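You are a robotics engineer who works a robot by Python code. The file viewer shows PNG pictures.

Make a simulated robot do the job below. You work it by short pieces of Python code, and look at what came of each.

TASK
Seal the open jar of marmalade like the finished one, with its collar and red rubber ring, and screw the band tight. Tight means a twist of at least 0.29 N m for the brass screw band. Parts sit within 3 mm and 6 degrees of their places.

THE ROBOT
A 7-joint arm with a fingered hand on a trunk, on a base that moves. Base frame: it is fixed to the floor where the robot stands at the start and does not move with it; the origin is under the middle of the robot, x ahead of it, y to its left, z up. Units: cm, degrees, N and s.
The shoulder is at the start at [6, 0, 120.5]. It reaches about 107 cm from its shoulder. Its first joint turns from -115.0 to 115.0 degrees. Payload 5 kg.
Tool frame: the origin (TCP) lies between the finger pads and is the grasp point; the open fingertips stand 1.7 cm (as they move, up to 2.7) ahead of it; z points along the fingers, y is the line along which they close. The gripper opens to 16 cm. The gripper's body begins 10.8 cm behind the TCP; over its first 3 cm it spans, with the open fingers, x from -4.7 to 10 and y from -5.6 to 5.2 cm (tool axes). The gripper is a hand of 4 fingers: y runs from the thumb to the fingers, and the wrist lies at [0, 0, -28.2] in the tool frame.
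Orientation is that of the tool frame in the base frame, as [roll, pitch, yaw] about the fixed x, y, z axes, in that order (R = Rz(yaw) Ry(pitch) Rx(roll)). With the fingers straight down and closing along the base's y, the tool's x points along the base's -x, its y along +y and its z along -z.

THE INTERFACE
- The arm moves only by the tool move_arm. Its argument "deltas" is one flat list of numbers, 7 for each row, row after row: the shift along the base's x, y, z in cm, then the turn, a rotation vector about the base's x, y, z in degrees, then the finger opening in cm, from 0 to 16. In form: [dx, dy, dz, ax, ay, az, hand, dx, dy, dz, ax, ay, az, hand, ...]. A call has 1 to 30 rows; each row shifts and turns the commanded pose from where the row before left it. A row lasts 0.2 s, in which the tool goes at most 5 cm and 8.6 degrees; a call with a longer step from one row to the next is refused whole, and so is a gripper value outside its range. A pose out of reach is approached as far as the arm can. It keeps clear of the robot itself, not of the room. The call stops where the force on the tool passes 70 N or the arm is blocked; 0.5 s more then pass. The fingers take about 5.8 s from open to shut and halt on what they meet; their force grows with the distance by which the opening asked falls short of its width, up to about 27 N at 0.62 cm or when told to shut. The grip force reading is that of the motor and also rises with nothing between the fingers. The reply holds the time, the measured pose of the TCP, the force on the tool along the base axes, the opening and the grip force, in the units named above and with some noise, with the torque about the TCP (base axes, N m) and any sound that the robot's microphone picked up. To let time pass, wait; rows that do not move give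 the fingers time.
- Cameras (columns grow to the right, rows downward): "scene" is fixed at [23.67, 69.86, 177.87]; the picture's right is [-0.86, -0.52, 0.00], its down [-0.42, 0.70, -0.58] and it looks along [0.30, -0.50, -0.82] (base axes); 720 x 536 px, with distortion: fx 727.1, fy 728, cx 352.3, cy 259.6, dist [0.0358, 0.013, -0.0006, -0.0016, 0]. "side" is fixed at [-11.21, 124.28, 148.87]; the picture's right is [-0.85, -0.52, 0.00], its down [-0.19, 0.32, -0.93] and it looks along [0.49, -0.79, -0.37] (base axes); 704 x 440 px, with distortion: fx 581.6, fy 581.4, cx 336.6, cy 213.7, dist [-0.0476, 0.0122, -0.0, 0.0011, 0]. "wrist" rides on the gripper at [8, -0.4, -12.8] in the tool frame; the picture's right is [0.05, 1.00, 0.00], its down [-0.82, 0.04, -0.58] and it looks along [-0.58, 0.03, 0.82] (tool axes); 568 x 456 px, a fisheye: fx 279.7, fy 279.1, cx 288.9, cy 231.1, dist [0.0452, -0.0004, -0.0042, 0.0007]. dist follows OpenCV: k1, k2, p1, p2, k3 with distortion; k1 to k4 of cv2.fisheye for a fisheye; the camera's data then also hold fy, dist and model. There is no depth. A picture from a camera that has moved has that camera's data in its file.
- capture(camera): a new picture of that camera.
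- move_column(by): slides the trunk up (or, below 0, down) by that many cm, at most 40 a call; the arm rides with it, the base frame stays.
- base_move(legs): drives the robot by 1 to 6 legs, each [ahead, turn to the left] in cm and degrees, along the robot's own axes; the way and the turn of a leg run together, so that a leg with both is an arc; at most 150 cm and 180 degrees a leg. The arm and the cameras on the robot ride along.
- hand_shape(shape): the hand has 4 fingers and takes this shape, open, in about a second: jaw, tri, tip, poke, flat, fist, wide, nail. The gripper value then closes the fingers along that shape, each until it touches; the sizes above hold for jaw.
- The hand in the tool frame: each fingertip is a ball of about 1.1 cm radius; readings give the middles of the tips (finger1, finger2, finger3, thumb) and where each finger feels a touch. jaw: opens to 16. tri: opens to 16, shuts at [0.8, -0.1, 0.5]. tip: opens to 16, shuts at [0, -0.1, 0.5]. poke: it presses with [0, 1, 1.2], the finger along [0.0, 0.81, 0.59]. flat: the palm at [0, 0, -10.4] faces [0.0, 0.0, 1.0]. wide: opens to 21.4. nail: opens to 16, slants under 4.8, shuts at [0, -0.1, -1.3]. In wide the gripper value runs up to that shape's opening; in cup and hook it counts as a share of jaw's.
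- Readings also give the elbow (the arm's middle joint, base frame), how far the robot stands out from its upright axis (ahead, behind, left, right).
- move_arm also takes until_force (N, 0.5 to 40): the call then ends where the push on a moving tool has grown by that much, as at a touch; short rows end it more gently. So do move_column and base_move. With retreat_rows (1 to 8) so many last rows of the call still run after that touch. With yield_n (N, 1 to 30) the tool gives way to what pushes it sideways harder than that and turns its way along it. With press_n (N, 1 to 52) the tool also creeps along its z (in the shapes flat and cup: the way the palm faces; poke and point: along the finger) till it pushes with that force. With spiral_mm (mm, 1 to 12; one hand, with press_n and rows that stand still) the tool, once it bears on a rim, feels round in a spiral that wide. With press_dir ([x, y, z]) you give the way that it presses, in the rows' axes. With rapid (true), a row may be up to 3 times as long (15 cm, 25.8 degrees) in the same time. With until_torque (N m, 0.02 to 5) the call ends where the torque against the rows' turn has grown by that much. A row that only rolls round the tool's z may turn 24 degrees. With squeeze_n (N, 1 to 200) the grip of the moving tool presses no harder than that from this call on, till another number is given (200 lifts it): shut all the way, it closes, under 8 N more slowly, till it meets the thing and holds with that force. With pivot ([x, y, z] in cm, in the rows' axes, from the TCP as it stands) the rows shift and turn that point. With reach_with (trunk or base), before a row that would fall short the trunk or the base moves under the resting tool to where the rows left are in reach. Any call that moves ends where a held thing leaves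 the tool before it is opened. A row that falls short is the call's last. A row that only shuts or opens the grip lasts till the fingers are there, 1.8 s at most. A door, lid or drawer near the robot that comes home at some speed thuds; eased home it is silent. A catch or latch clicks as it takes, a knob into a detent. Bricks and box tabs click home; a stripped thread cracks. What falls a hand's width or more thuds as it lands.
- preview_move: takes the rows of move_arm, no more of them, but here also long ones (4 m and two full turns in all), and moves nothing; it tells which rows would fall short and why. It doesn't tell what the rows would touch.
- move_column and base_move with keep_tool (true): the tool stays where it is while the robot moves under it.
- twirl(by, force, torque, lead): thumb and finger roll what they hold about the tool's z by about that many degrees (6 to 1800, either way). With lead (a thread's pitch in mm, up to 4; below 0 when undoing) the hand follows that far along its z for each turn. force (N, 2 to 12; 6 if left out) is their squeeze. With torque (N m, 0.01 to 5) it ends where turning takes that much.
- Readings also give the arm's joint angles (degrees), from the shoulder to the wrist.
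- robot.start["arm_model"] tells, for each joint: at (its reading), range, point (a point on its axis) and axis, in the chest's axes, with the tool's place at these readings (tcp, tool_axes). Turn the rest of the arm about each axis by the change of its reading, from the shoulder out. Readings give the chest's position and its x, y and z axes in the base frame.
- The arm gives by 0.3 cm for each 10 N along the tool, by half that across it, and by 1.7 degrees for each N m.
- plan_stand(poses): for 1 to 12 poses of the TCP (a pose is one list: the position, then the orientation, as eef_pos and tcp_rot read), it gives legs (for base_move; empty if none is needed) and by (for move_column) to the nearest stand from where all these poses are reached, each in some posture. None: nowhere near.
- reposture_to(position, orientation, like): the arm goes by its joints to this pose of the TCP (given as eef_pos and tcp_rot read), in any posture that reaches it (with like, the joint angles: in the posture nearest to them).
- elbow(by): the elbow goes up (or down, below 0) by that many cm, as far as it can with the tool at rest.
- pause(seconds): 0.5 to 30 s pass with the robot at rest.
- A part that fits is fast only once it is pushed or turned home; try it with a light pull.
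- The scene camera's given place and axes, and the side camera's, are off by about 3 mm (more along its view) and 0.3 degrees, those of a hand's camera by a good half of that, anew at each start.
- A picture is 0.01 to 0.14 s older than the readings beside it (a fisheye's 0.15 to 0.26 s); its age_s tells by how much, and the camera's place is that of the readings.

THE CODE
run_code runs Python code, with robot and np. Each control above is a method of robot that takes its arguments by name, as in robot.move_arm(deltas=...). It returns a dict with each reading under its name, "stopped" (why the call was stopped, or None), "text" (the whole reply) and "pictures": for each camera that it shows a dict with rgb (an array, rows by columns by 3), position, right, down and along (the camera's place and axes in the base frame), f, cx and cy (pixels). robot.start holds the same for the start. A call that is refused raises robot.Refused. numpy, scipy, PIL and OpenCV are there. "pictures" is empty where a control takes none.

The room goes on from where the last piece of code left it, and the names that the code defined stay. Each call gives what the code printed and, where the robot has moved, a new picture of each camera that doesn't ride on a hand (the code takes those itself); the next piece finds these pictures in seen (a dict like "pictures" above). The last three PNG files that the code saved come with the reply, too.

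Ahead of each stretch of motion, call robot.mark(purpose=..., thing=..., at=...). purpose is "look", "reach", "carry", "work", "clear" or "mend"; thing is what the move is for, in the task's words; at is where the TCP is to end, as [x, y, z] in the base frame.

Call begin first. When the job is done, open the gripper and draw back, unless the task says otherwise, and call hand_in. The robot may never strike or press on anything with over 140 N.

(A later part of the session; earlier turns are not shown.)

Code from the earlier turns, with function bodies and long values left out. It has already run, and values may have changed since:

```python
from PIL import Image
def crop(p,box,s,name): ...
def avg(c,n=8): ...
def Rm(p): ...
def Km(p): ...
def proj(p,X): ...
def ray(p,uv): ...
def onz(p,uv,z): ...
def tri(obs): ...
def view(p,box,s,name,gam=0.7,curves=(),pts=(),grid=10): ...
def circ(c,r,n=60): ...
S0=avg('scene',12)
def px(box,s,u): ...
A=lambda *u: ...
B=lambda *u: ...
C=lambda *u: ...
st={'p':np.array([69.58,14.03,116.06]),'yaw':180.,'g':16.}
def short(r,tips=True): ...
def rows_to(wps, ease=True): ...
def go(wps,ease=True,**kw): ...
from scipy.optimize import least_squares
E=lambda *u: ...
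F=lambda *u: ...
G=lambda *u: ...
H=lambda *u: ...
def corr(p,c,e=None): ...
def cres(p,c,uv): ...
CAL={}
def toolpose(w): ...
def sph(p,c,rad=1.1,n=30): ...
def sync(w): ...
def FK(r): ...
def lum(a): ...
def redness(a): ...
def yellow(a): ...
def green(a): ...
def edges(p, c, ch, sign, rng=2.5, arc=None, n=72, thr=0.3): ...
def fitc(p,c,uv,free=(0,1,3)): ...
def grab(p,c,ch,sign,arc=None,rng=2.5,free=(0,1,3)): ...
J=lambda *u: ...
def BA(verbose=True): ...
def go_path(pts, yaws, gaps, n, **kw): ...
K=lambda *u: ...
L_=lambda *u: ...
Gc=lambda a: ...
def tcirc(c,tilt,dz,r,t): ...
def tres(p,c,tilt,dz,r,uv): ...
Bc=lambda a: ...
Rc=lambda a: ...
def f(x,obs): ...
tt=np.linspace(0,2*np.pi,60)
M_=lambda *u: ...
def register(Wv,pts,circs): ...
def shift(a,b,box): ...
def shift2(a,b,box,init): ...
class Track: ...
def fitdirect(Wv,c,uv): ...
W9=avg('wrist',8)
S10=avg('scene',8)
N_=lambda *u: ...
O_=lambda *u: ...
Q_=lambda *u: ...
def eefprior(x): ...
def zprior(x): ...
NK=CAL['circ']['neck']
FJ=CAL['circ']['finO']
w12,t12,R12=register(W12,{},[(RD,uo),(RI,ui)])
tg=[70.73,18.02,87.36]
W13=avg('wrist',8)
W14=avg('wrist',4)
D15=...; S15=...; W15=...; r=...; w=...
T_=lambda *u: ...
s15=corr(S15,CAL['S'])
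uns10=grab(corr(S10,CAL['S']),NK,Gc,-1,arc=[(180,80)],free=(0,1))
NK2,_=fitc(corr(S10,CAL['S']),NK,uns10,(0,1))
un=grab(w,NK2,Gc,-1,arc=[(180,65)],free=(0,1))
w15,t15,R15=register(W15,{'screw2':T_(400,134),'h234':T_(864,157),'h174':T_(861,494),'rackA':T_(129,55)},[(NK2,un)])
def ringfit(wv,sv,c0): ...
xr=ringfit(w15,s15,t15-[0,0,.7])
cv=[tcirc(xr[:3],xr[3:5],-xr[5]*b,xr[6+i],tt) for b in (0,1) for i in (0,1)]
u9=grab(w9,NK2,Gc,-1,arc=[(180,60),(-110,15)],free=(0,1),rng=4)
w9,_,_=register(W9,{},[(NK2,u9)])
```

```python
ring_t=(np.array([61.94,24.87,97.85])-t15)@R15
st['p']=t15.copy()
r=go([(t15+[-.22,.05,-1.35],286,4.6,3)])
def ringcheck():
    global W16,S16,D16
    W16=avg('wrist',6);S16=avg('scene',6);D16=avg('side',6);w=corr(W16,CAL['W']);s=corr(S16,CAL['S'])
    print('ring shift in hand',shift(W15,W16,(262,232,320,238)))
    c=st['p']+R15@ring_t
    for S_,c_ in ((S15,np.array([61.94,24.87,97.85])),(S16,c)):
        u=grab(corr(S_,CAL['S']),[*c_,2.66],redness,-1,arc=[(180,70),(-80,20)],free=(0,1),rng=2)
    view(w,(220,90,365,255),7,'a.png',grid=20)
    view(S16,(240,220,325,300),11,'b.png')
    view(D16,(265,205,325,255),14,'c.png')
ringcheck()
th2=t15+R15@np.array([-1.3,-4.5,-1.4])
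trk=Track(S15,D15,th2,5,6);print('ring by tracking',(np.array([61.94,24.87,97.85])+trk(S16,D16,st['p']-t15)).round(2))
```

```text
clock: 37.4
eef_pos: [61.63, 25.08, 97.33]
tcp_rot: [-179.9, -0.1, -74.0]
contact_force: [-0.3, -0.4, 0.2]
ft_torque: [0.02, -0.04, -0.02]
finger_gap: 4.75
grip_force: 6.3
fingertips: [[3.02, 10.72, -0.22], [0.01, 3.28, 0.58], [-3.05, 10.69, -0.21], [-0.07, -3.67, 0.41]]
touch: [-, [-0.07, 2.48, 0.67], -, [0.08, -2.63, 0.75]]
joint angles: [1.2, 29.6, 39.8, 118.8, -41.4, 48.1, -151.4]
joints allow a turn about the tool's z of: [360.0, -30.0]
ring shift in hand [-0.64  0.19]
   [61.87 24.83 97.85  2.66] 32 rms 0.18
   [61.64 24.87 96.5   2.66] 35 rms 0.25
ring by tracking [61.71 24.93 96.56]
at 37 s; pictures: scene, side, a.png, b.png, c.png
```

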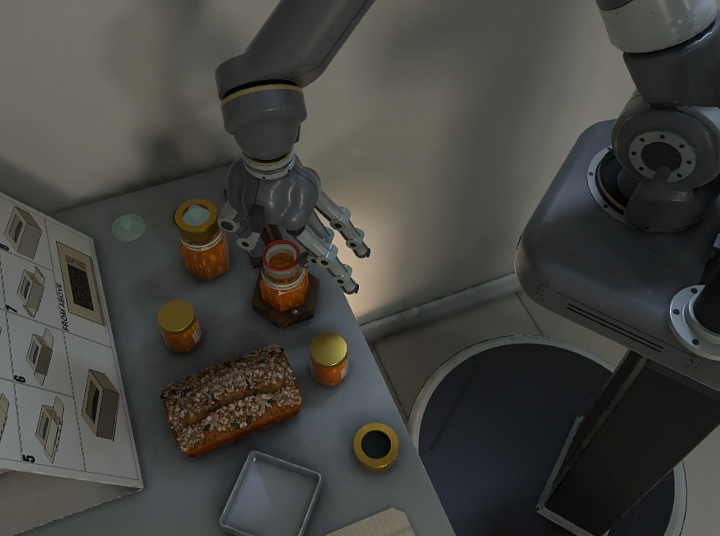

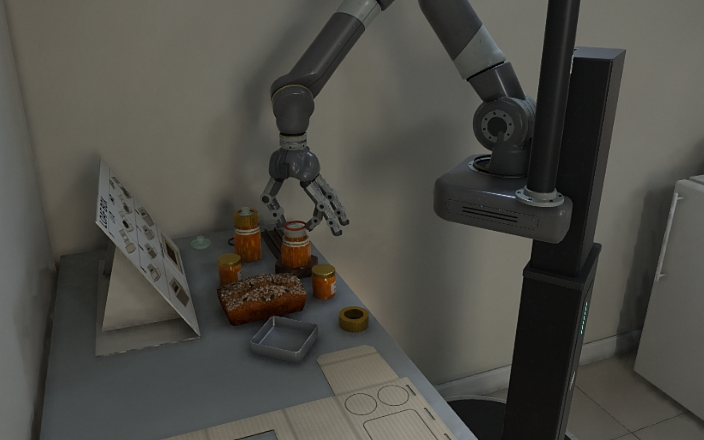

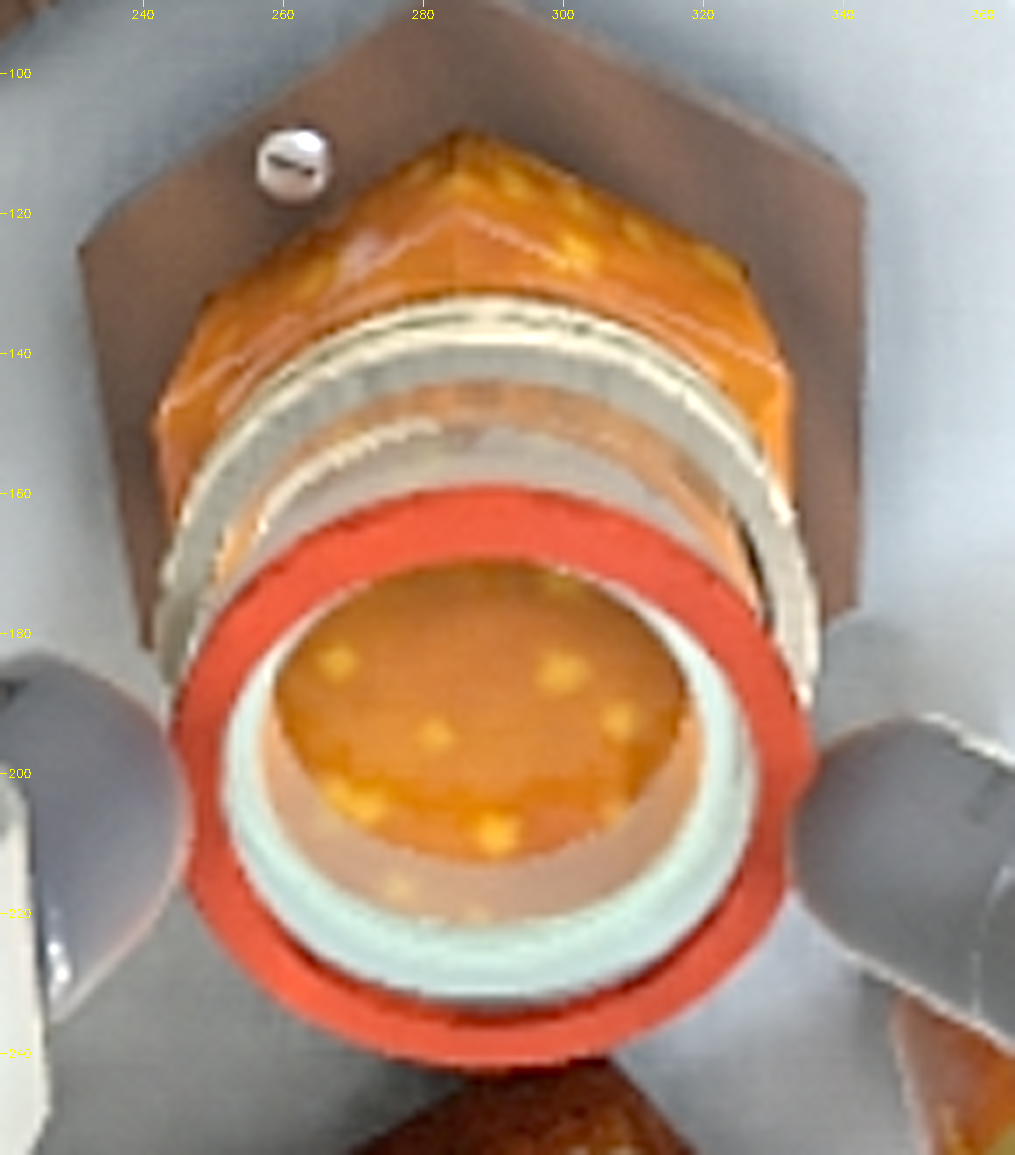

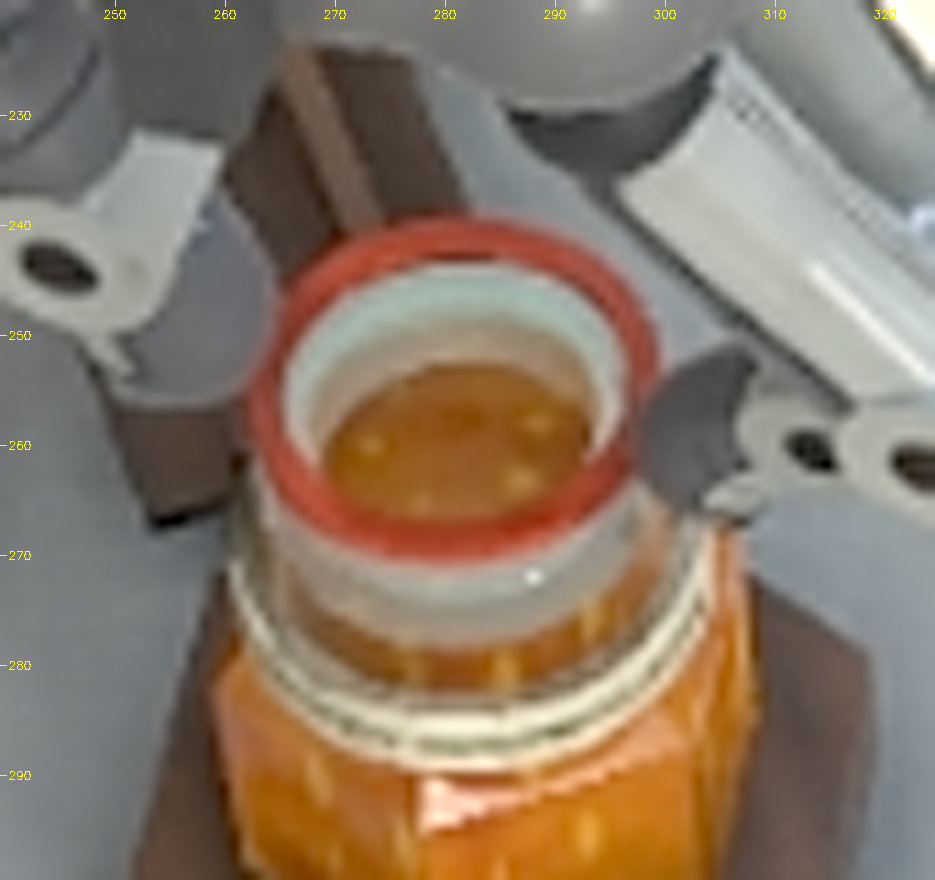

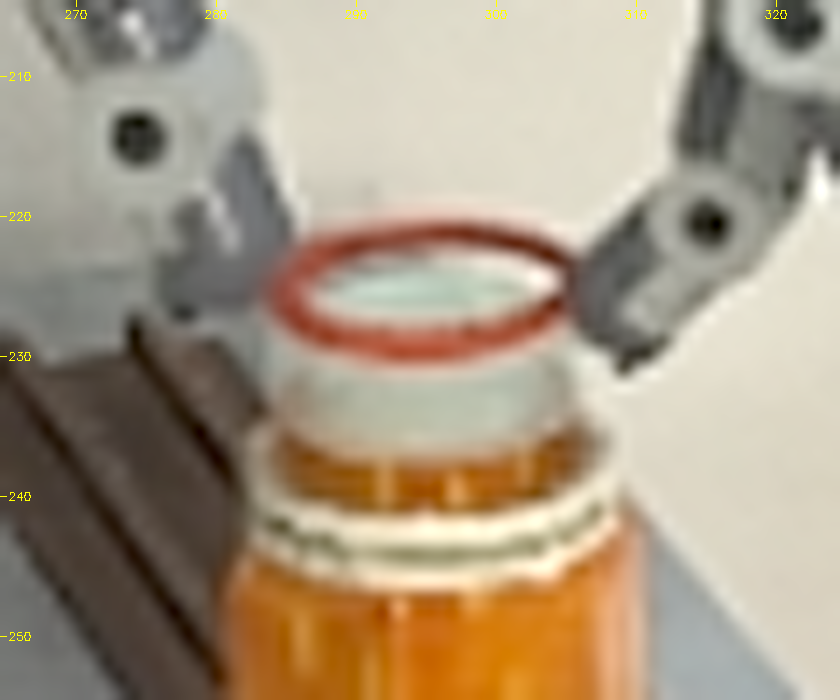

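```python
p_=st['p'].copy()
r=go([(p_+[.05,0,-.2],286,4.6,1),(p_+[.05,0,-.72],286,4.6,3)],ease=False,until_force=3)
W17=avg('wrist',6);S17=avg('scene',6);D17=avg('side',6)
print('ring by tracking',(np.array([61.94,24.87,97.85])+trk(S17,D17,st['p']-t15)).round(2))
view(W17,(220,120,365,265),7,'a.png',grid=20)
view(S17,(240,220,325,300),11,'b.png')
view(D17,(265,205,325,255),14,'c.png')
```

```text
clock: 38.7
eef_pos: [61.56, 25.11, 96.7]
tcp_rot: [-179.9, -0.1, -74.0]
contact_force: [0.3, -0.2, 1.2]
ft_torque: [-0.04, -0.05, -0.03]
finger_gap: 4.72
grip_force: 6.9
fingertips: [[2.97, 10.47, 0.03], [0.01, 3.28, 0.58], [-3.08, 10.51, -0.05], [0.0, -3.55, 0.35]]
touch: [-, [0.03, 2.46, 0.65], -, [0.01, -2.62, 0.67]]
joint angles: [0.7, 30.1, 39.3, 119.0, -41.8, 47.2, -150.5]
joints allow a turn about the tool's z of: [360.0, -30.0]
ring by tracking [61.65 24.97 95.98]
at 39 s; pictures: scene, side, a.png, b.png, c.png
```

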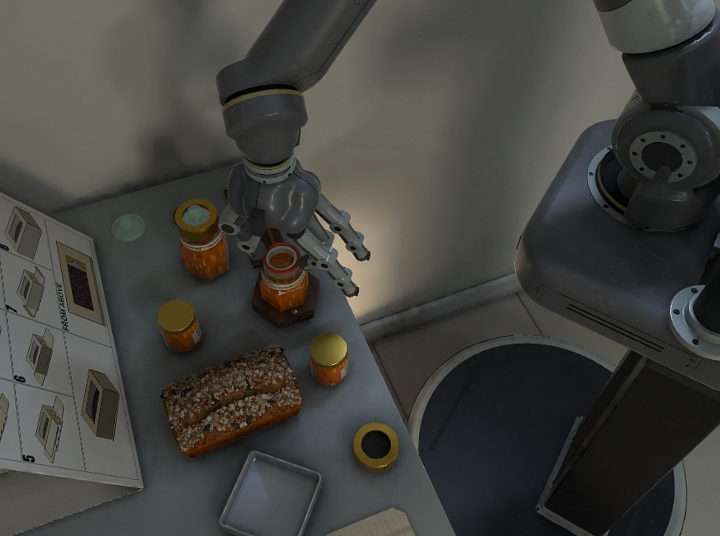

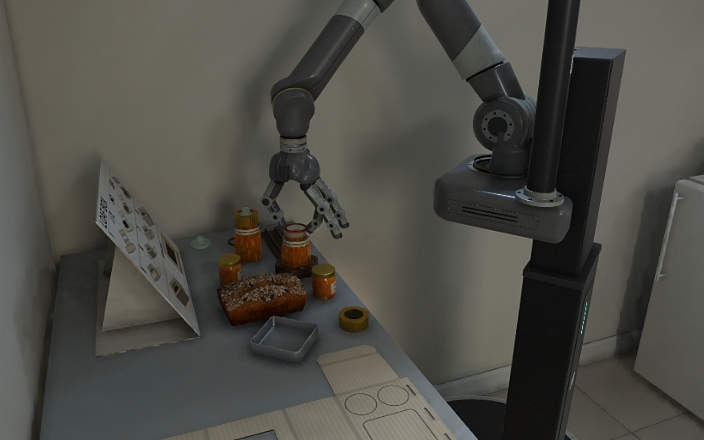

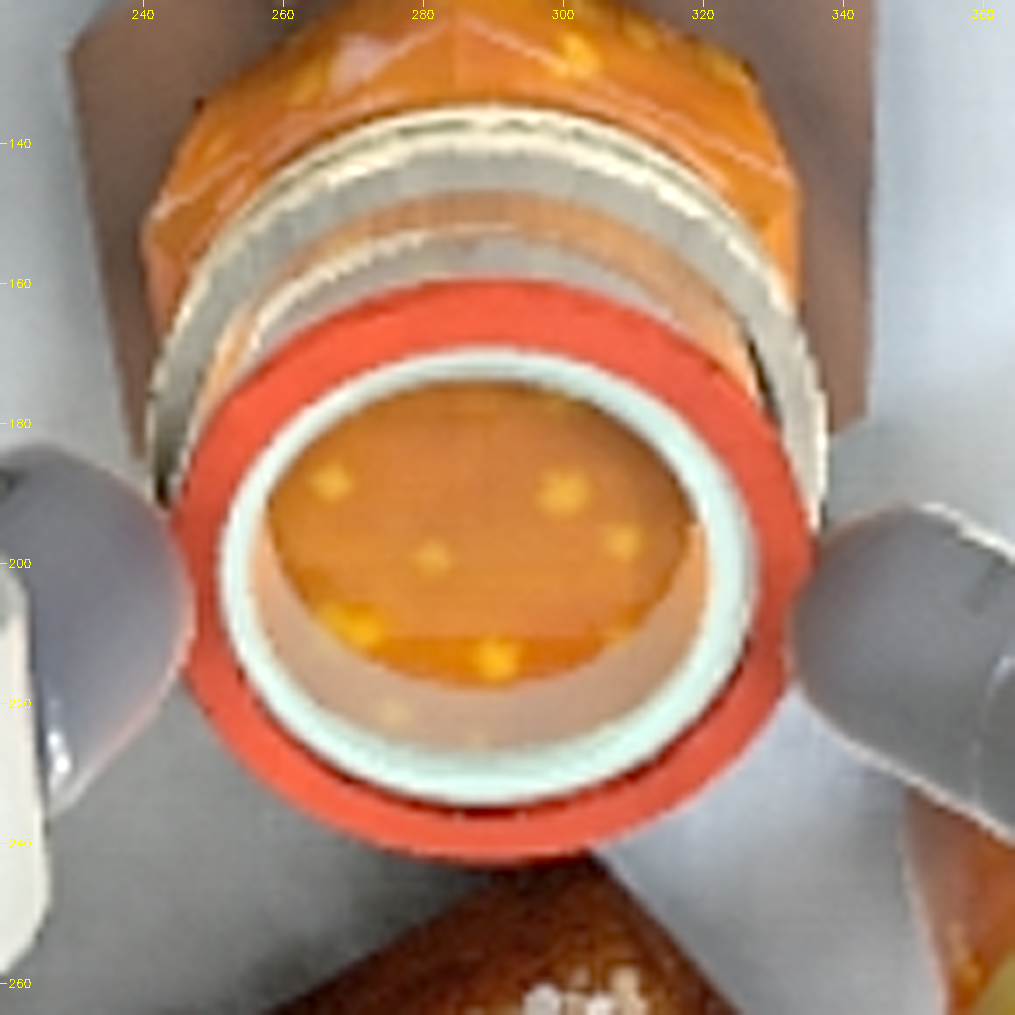

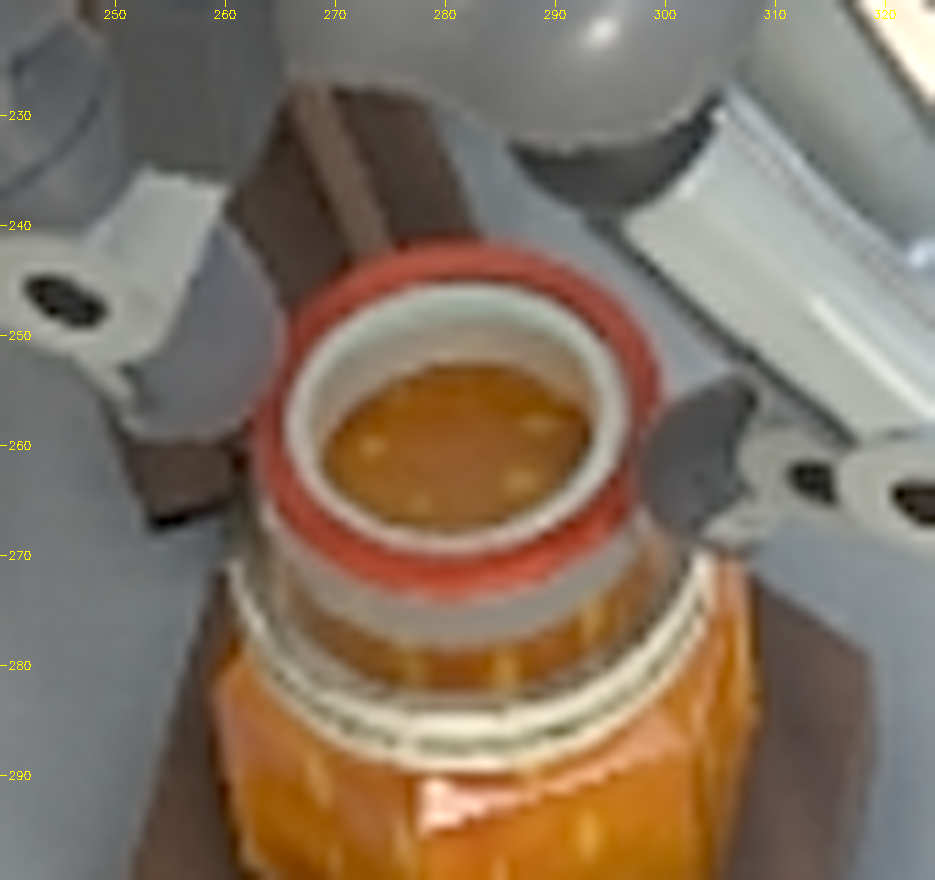

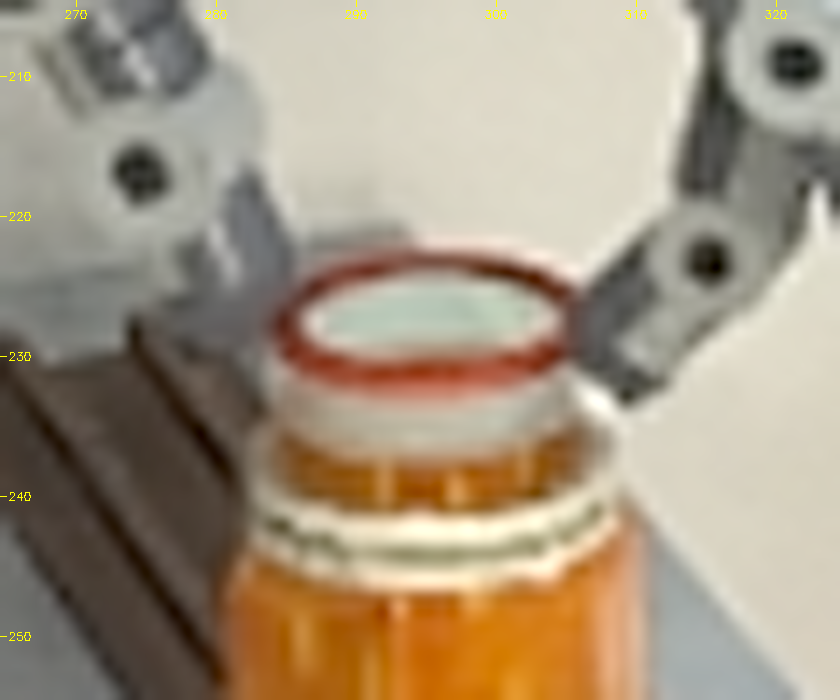

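```python
p_=st['p']+[.06,-.02,-.14]
r=go([(p_,286,4.6,1)])
robot.mark(purpose='clear',thing='red rubber ring',at=[61.8,24.9,100.5])
r=go([(p_,286,6.6,1),(p_+[0,0,4.0],286,6.6,4)])
W18=avg('wrist',6);S18=avg('scene',6);D18=avg('side',6)
view(W18,(220,100,365,245),7,'a.png',grid=20)
view(D18,(265,205,325,255),14,'b.png')
print({k:CAL['pts'][k].round(2) for k in ['lid','knob','poster','band']})
uv=lambda X:np.c_[X[:,:2]@[-.7986,.6018],X[:,:2]@[.6018,.7986]].round(1)
print('table edge',uv(onz(CAL['cams']['W2'],[L_(511,488),L_(800,474),L_(1240,455)],85.1)),'lid',uv(CAL['pts']['lid'][None]))
LC=np.array([90.33,27.31])
cv=[circ([*LC,86.15],2.6),circ([*LC,85.8],2.6),circ([*LC,87.8],.92,30),circ([*LC,86.15],.8,30),circ([*LC,85.15],1.7)]
a=view(CAL['cams']['W11'],(80,140,135,195),9,None,gam=1,curves=cv);b=view(CAL['cams']['D'],(184,226,217,259),15,None,gam=1,curves=cv);c=view(CAL['cams']['W3'],(495,160,557,222),8,None,gam=1,curves=cv)
Image.fromarray(np.hstack([a[:495],b[:495],c[:495]])).save('c.png')
```

```text
clock: 39.4
eef_pos: [61.77, 24.96, 96.56]
tcp_rot: [-179.8, -0.1, -74.0]
contact_force: [-0.4, 1.1, 5.4]
ft_torque: [0.04, -0.06, 0.01]
finger_gap: 4.73
grip_force: 6.0
fingertips: [[3.01, 9.78, 0.27], [-0.01, 3.39, 0.57], [-3.02, 9.84, 0.27], [0.0, -3.55, 0.35]]
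touch: [-, [-0.02, 2.43, 0.64], -, [0.0, -2.58, 0.61]]
joint angles: [0.7, 30.3, 39.2, 119.0, -41.9, 47.0, -150.4]
joints allow a turn about the tool's z of: [360.0, -30.0]
clock: 42.4
eef_pos: [61.69, 25.03, 100.52]
tcp_rot: [-179.9, -0.1, -74.0]
contact_force: [-0.5, -0.7, -0.6]
ft_torque: [-0.04, -0.01, 0.06]
finger_gap: 6.6
grip_force: 0.2
fingertips: [[2.95, 12.2, -1.15], [0.04, 4.31, 0.57], [-2.94, 12.51, -1.5], [-0.04, -4.42, 0.34]]
joint angles: [3.6, 26.1, 42.6, 118.0, -38.9, 52.4, -155.5]
joints allow a turn about the tool's z of: [360.0, -30.0]
{'lid': array([90.33, 27.33, 85.98]), 'knob': array([90.29, 27.28, 87.81]), 'poster': array([94.02, 31.8 , 85.53]), 'band': array([38.35, 38.3 , 87.46])}
table edge [[-63.6  48.6]
 [-64.   64.7]
 [-64.4  99.8]] lid [[-55.7  76.2]]
at 42 s; pictures: scene, side, a.png, b.png, c.png
```

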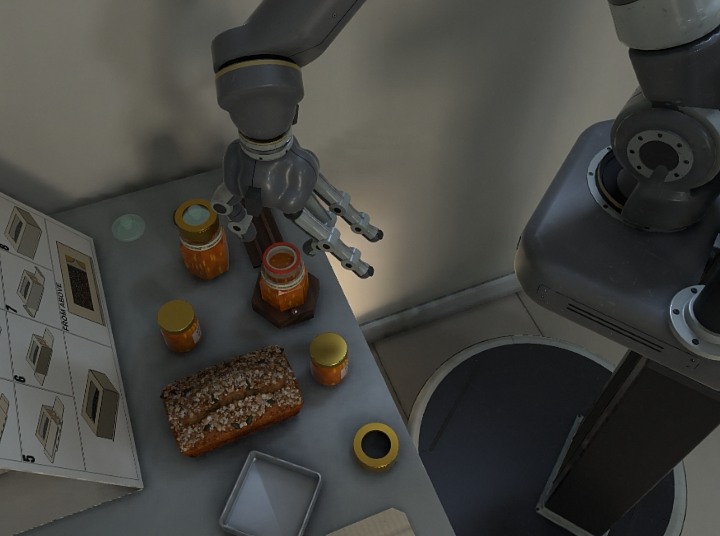

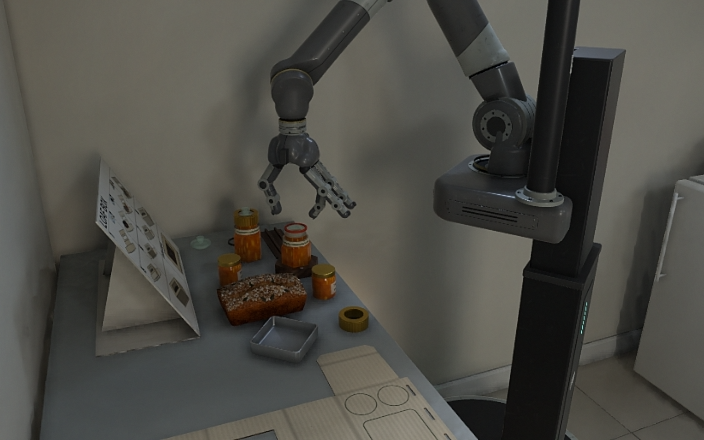

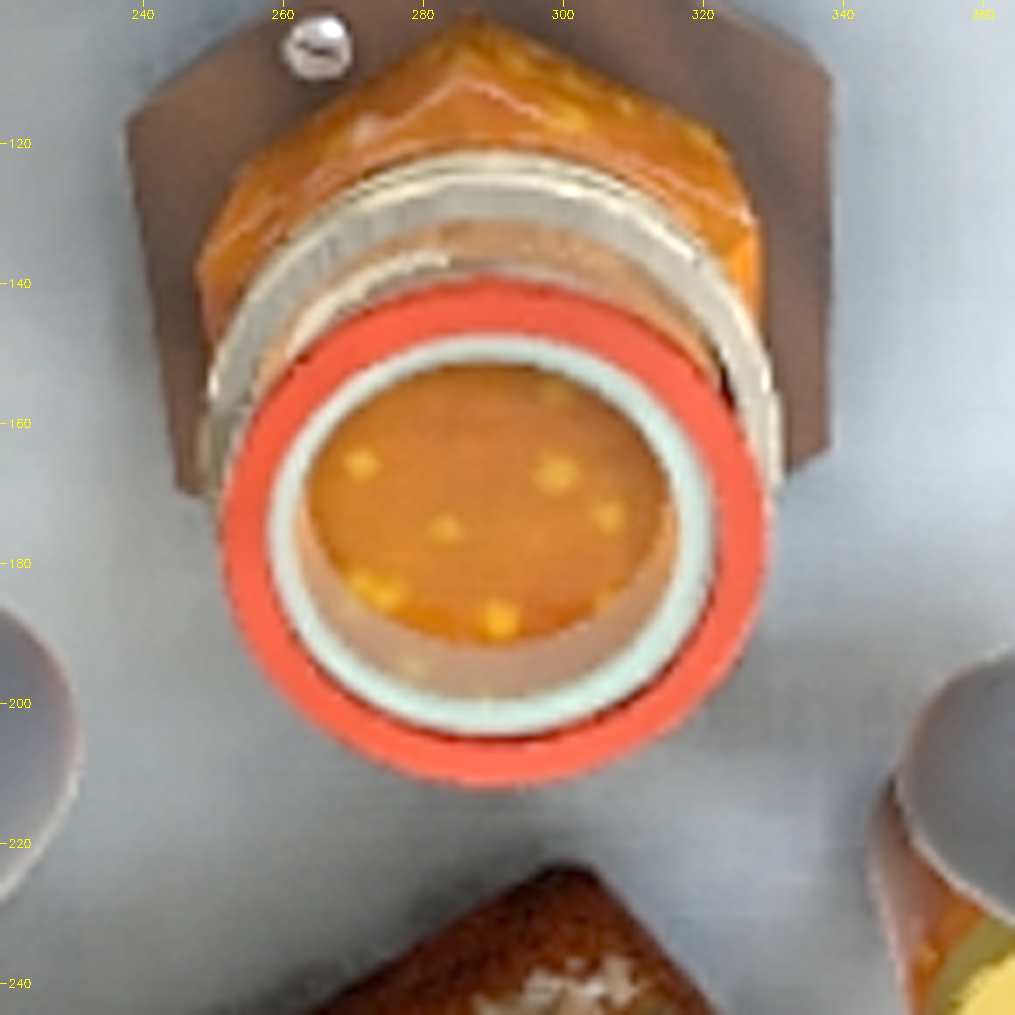

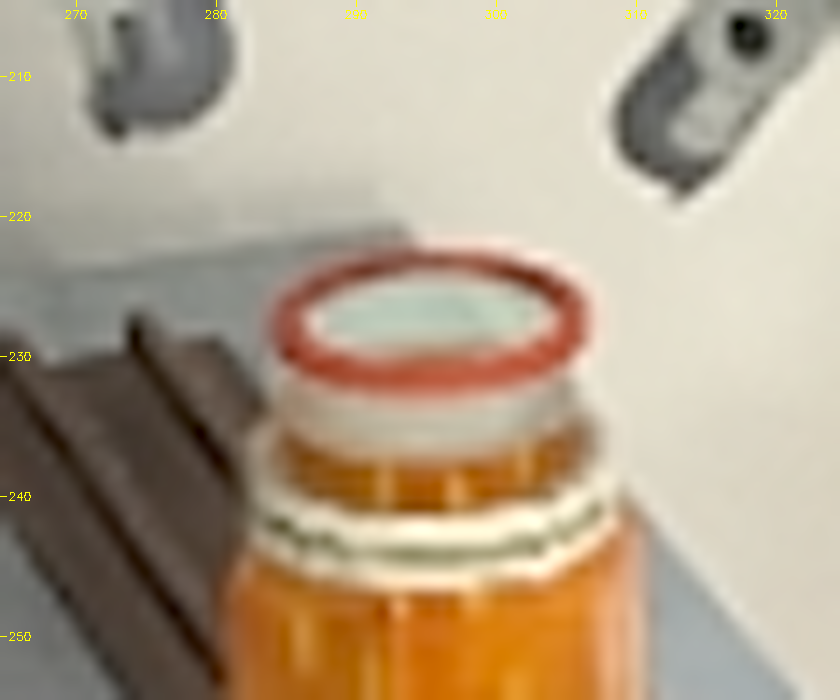

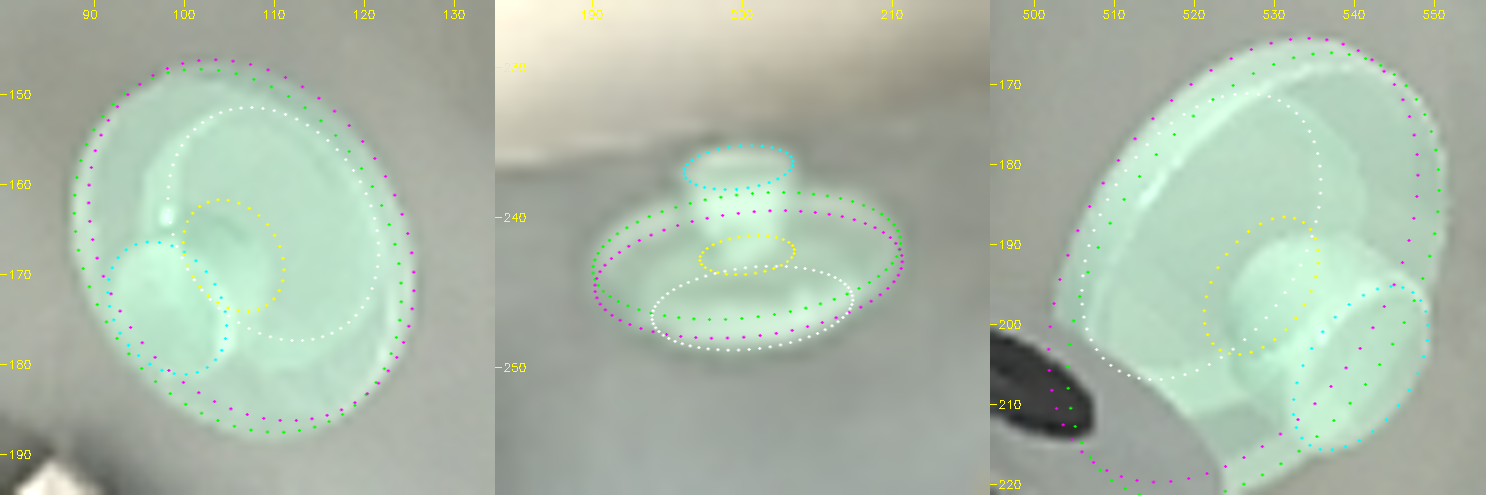

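```python
robot.mark(purpose='reach',thing='glass lid',at=[90.3,27.3,88.2])
st['p']=np.array([61.7,24.97,100.55])
r=go_path([[66,25.2,103],[84,27,103.5],[90.33,27.31,102.5],[90.33,27.31,99.8]],[270,240,233,233],[5.5,4,3.4,3.4],13)
W19=avg('wrist',8);w=corr(W19,CAL['W']);print(toolpose(W19)[0])
view(w,(0,0,568,456),2.2,'a.png',grid=20,curves=[circ(FJ,FJ[3])])
view(w,(250,100,330,180),10,'b.png',gam=1,curves=cv)
```

```text
clock: 45.5
eef_pos: [90.3, 27.32, 99.69]
tcp_rot: [179.5, -0.3, -126.8]
contact_force: [0.3, -0.2, -0.5]
ft_torque: [-0.03, 0.01, 0.01]
finger_gap: 3.42
grip_force: 0.0
fingertips: [[2.98, 12.49, -1.49], [0.02, 2.68, 0.63], [-2.98, 11.84, -0.85], [0.03, -2.92, 0.41]]
joint angles: [-12.0, 59.7, 23.0, 52.0, -45.4, 85.6, -137.1]
joints allow a turn about the tool's z of: [360.0, -40.0]
[90.26335653 27.11829716 99.859991  ]
at 45 s; pictures: scene, side, a.png, b.png
```

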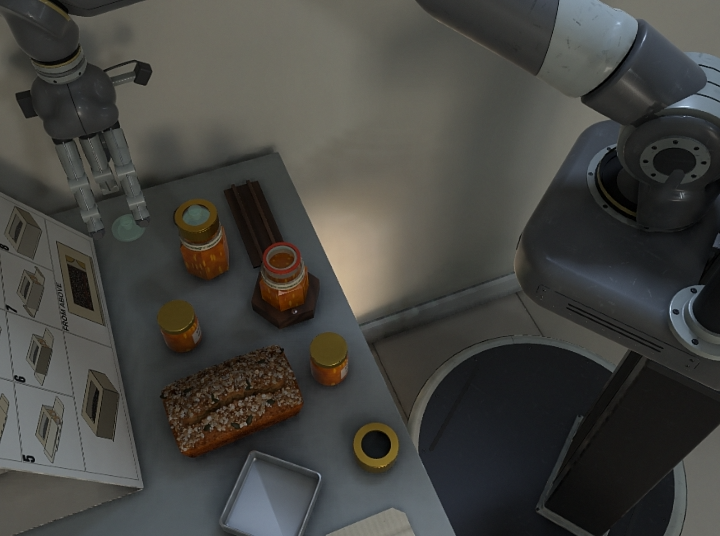

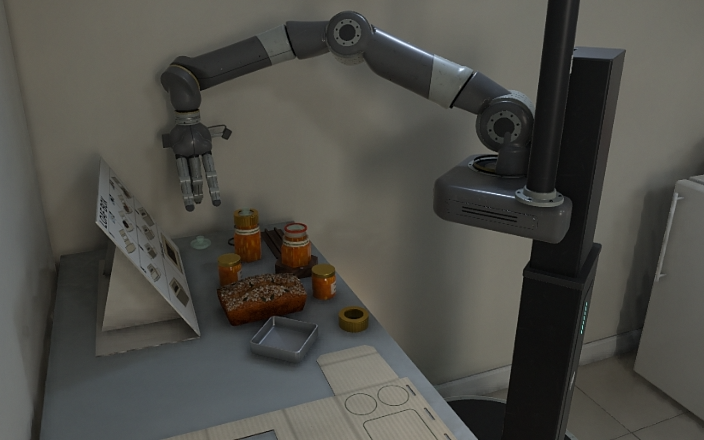

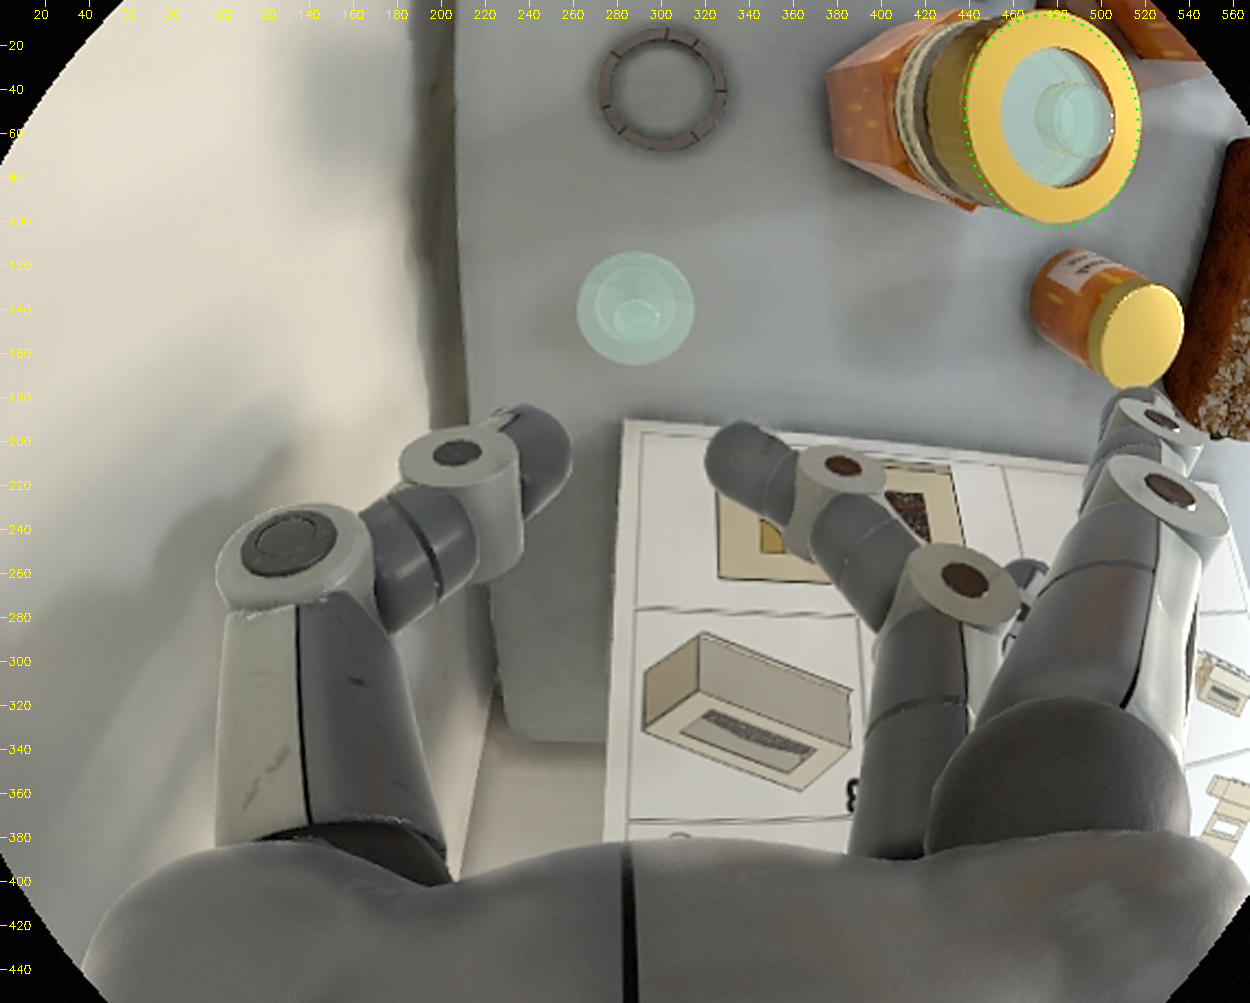

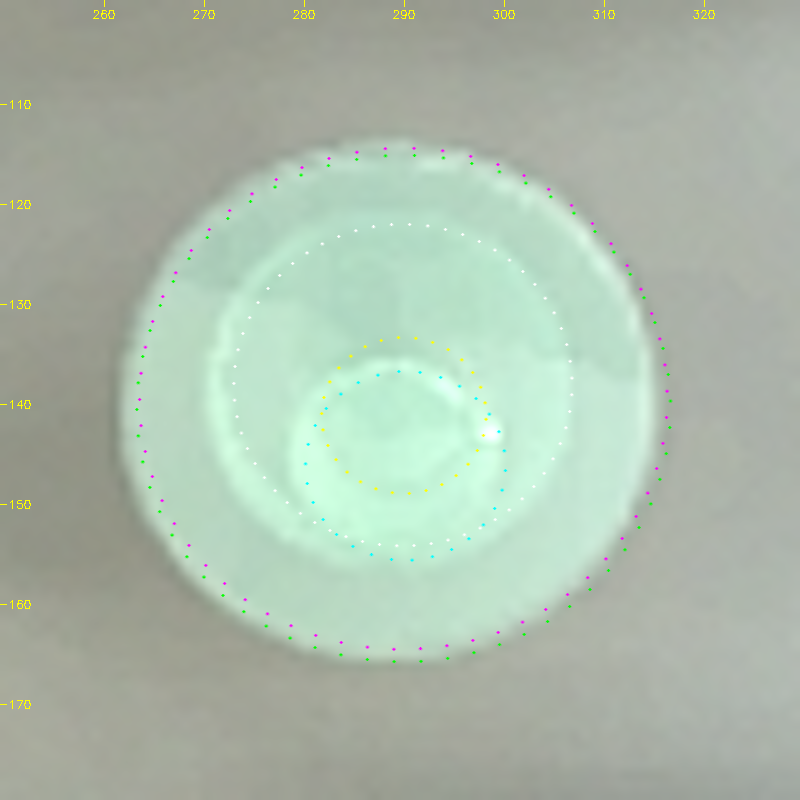

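```python
LD=np.array([90.33,27.31,86.05,2.64])
ul=grab(w,LD,green,-1)
uf=grab(w,FJ,Rc,-1,arc=[(120,40),(0,50)])
w19,t19,R19=register(W19,{'poster':L_(623,419)},[(LD,ul),(FJ,uf)])
st['p']=t19.copy()
r=go([([90.33,27.31,90.2],233,3.4,7)])
W20=avg('wrist',8);w=corr(W20,CAL['W']);D20=avg('side',8)
ul=grab(w,LD,green,-1,rng=4)
w20,t20,R20=register(W20,{},[(LD+[0,0,0,.03],ul)])
cv=[circ([*LC,86.3],2.62),circ([*LC,85.8],2.62),circ([*LC,87.85],.95,30),circ([*LC,86.3],.8,30),circ([*LC,85.15],1.72)]
view(w20,(235,130,345,235),10,'a.png',gam=1,curves=cv)
view(w20,(235,130,345,235),10,'b.png',gam=1.6)
view(D20,(150,170,270,270),9,'c.png')
print('knob in tool',((np.array([*LC,87.85])-t20)@R20).round(2))
```

```text
[90.44 27.21 86.05  2.62] 72 rms 0.26
   [75.67 25.56 96.95  3.  ] 35 rms 0.18
reg [ 0.02  0.    0.31 -0.11 -0.15 -0.18] cost 19.1
tool [90.29 27.29 99.59]
clock: 47.2
eef_pos: [90.24, 27.34, 90.23]
tcp_rot: [179.8, -0.3, -126.9]
contact_force: [0.2, -0.2, 0.0]
ft_torque: [-0.02, 0.04, -0.02]
finger_gap: 3.42
grip_force: 0.0
fingertips: [[2.98, 12.49, -1.49], [0.02, 2.68, 0.63], [-2.99, 11.93, -0.94], [0.03, -2.92, 0.41]]
joint angles: [-11.8, 66.3, 22.7, 53.8, -44.1, 75.4, -132.2]
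joints allow a turn about the tool's z of: [350.0, -40.0]
   [90.52 27.28 86.05  2.66] 69 rms 0.55
reg [ 0.15 -0.03 -0.09 -0.06 -0.06 -0.01] cost 10.0
tool [90.15 27.11 90.36]
knob in tool [-0.28 -0.04  2.51]
at 47 s; pictures: scene, side, a.png, b.png, c.png
```

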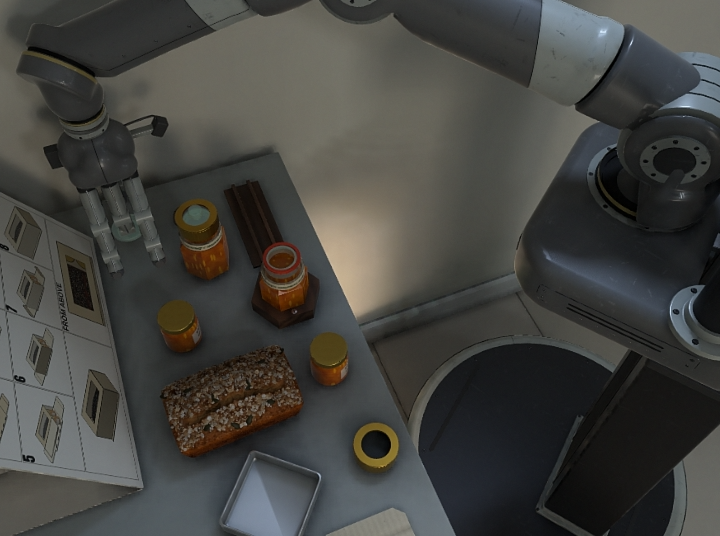

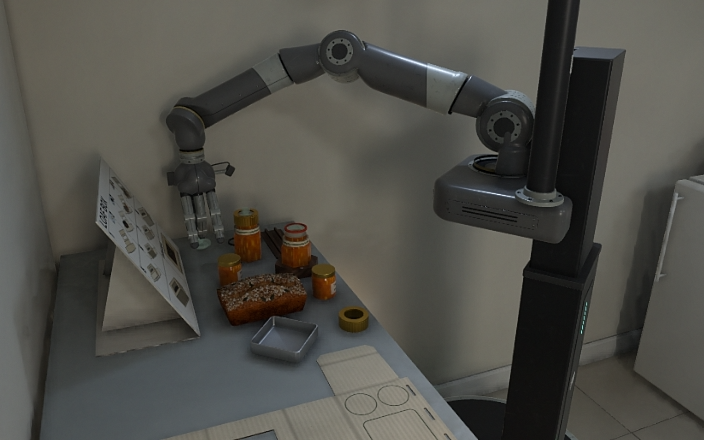

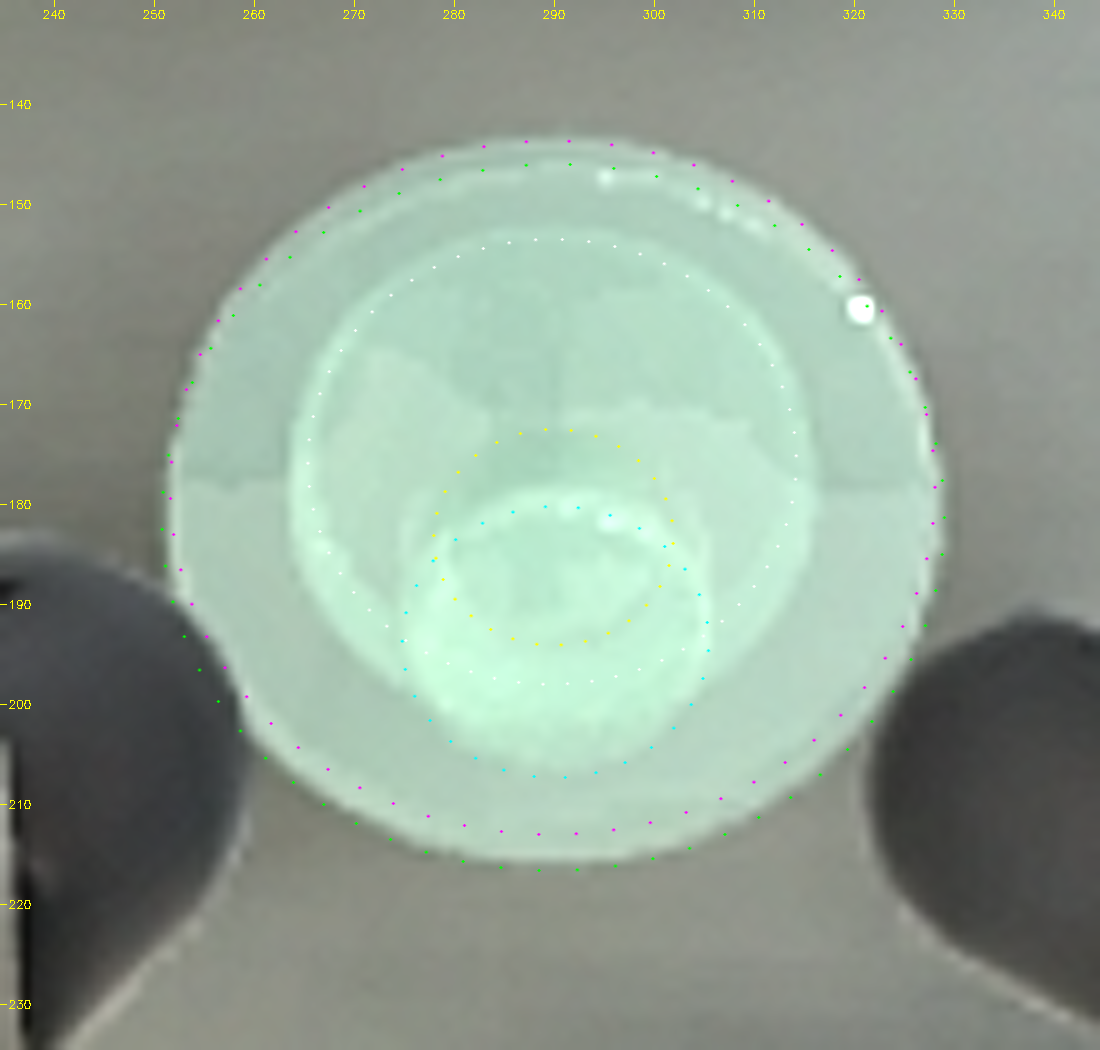

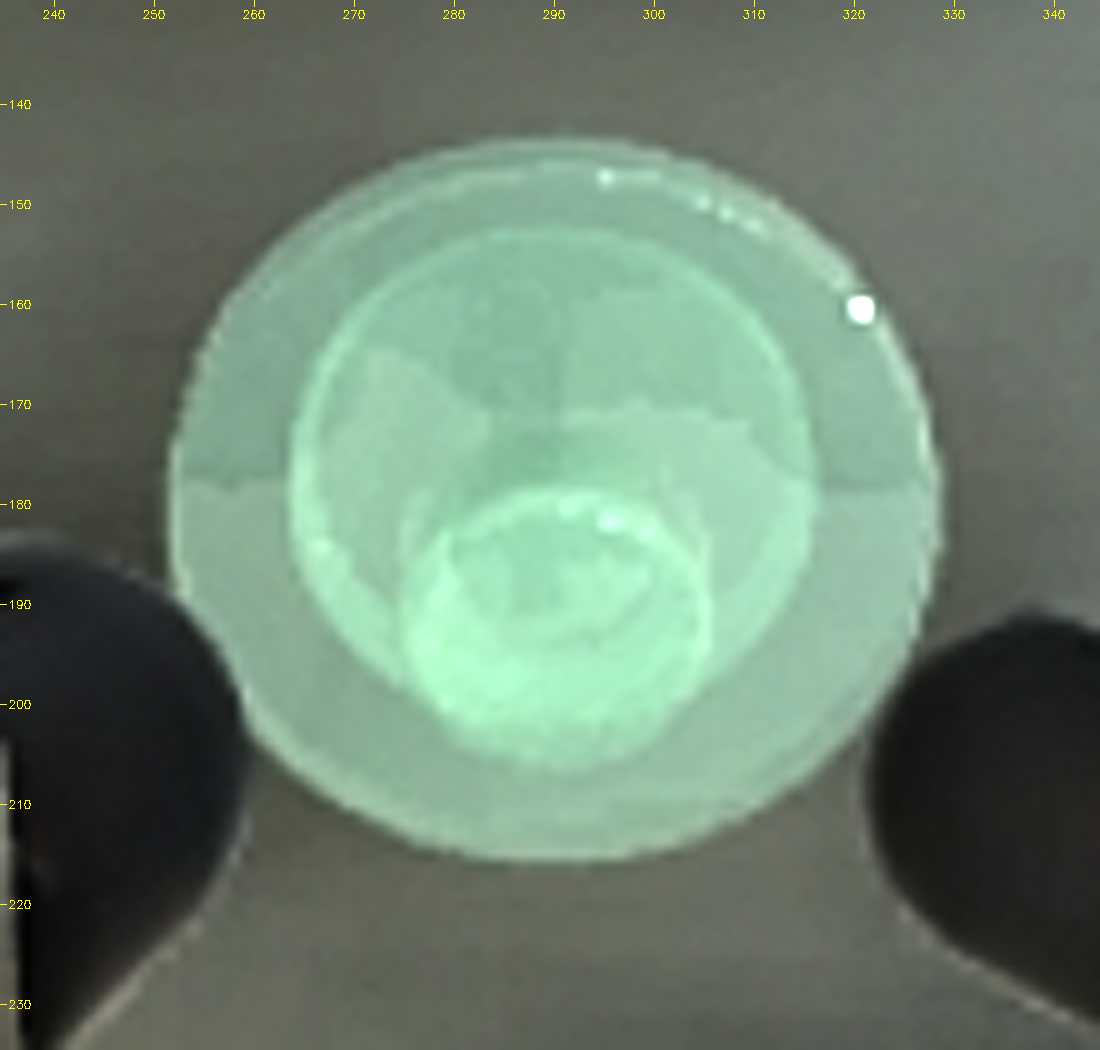

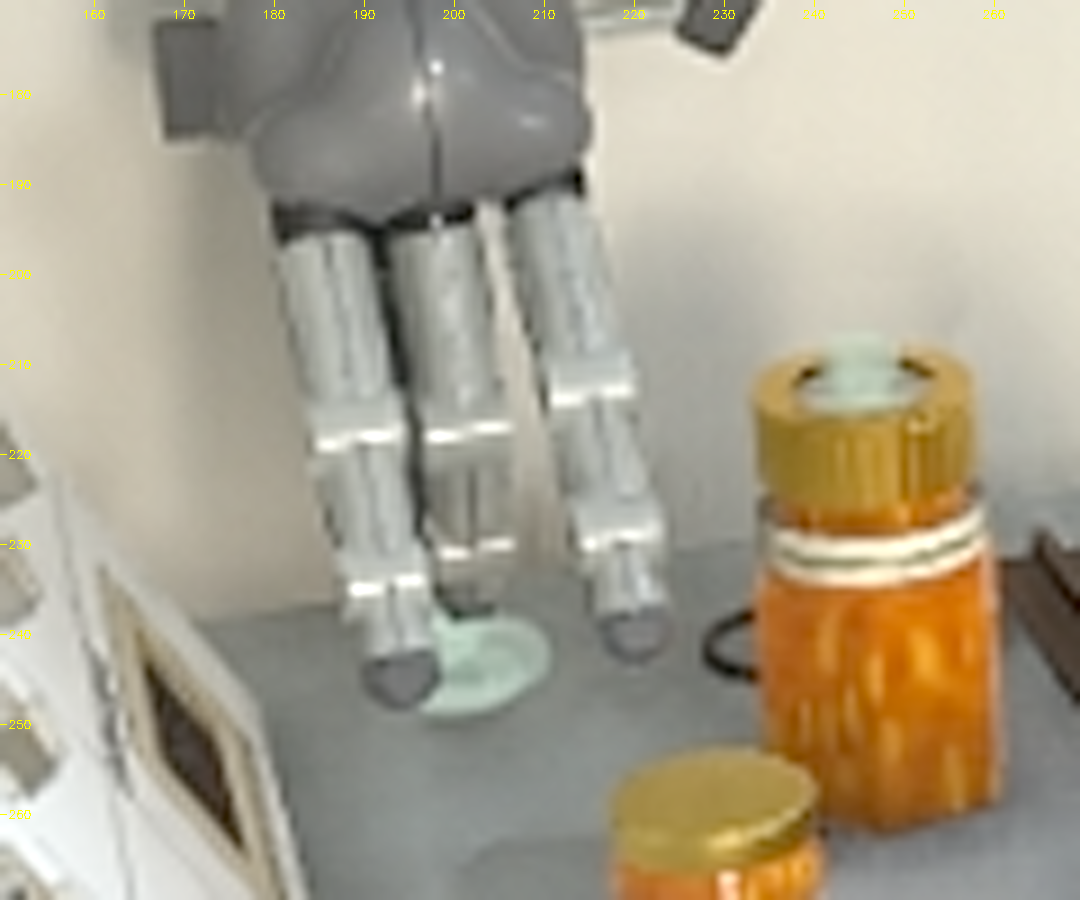

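```python
S20=avg('scene',8);s=corr(S20,CAL['S']);d=corr(D20,CAL['D'])
tq=t20+(np.array([0,0,-.12])+R20@np.array([-.06,0,0]));print(tq)
tw=tq+np.array(r['fingertips'])@R20.T
view(s,(90,190,175,285),11,'a.png',curves=[sph(s,c,1.05) for c in tw[:3]]+[tq+np.array([[x,4.3,-1.0] for x in (-1.2,0,1.2)]+[[x,6.2,-4.6] for x in (-1.25,0,1.25)])@R20.T])
view(d,(175,200,235,255),16,'b.png',curves=[sph(d,c,1.05) for c in tw[:3]]+[tq+np.array([[x,4.3,-1.0] for x in (-1.2,0,1.2)]+[[x,6.2,-4.6] for x in (-1.25,0,1.25)])@R20.T])
```

```text
[90.18362544 27.16193571 90.24293928]
at 47 s; pictures: a.png, b.png
```

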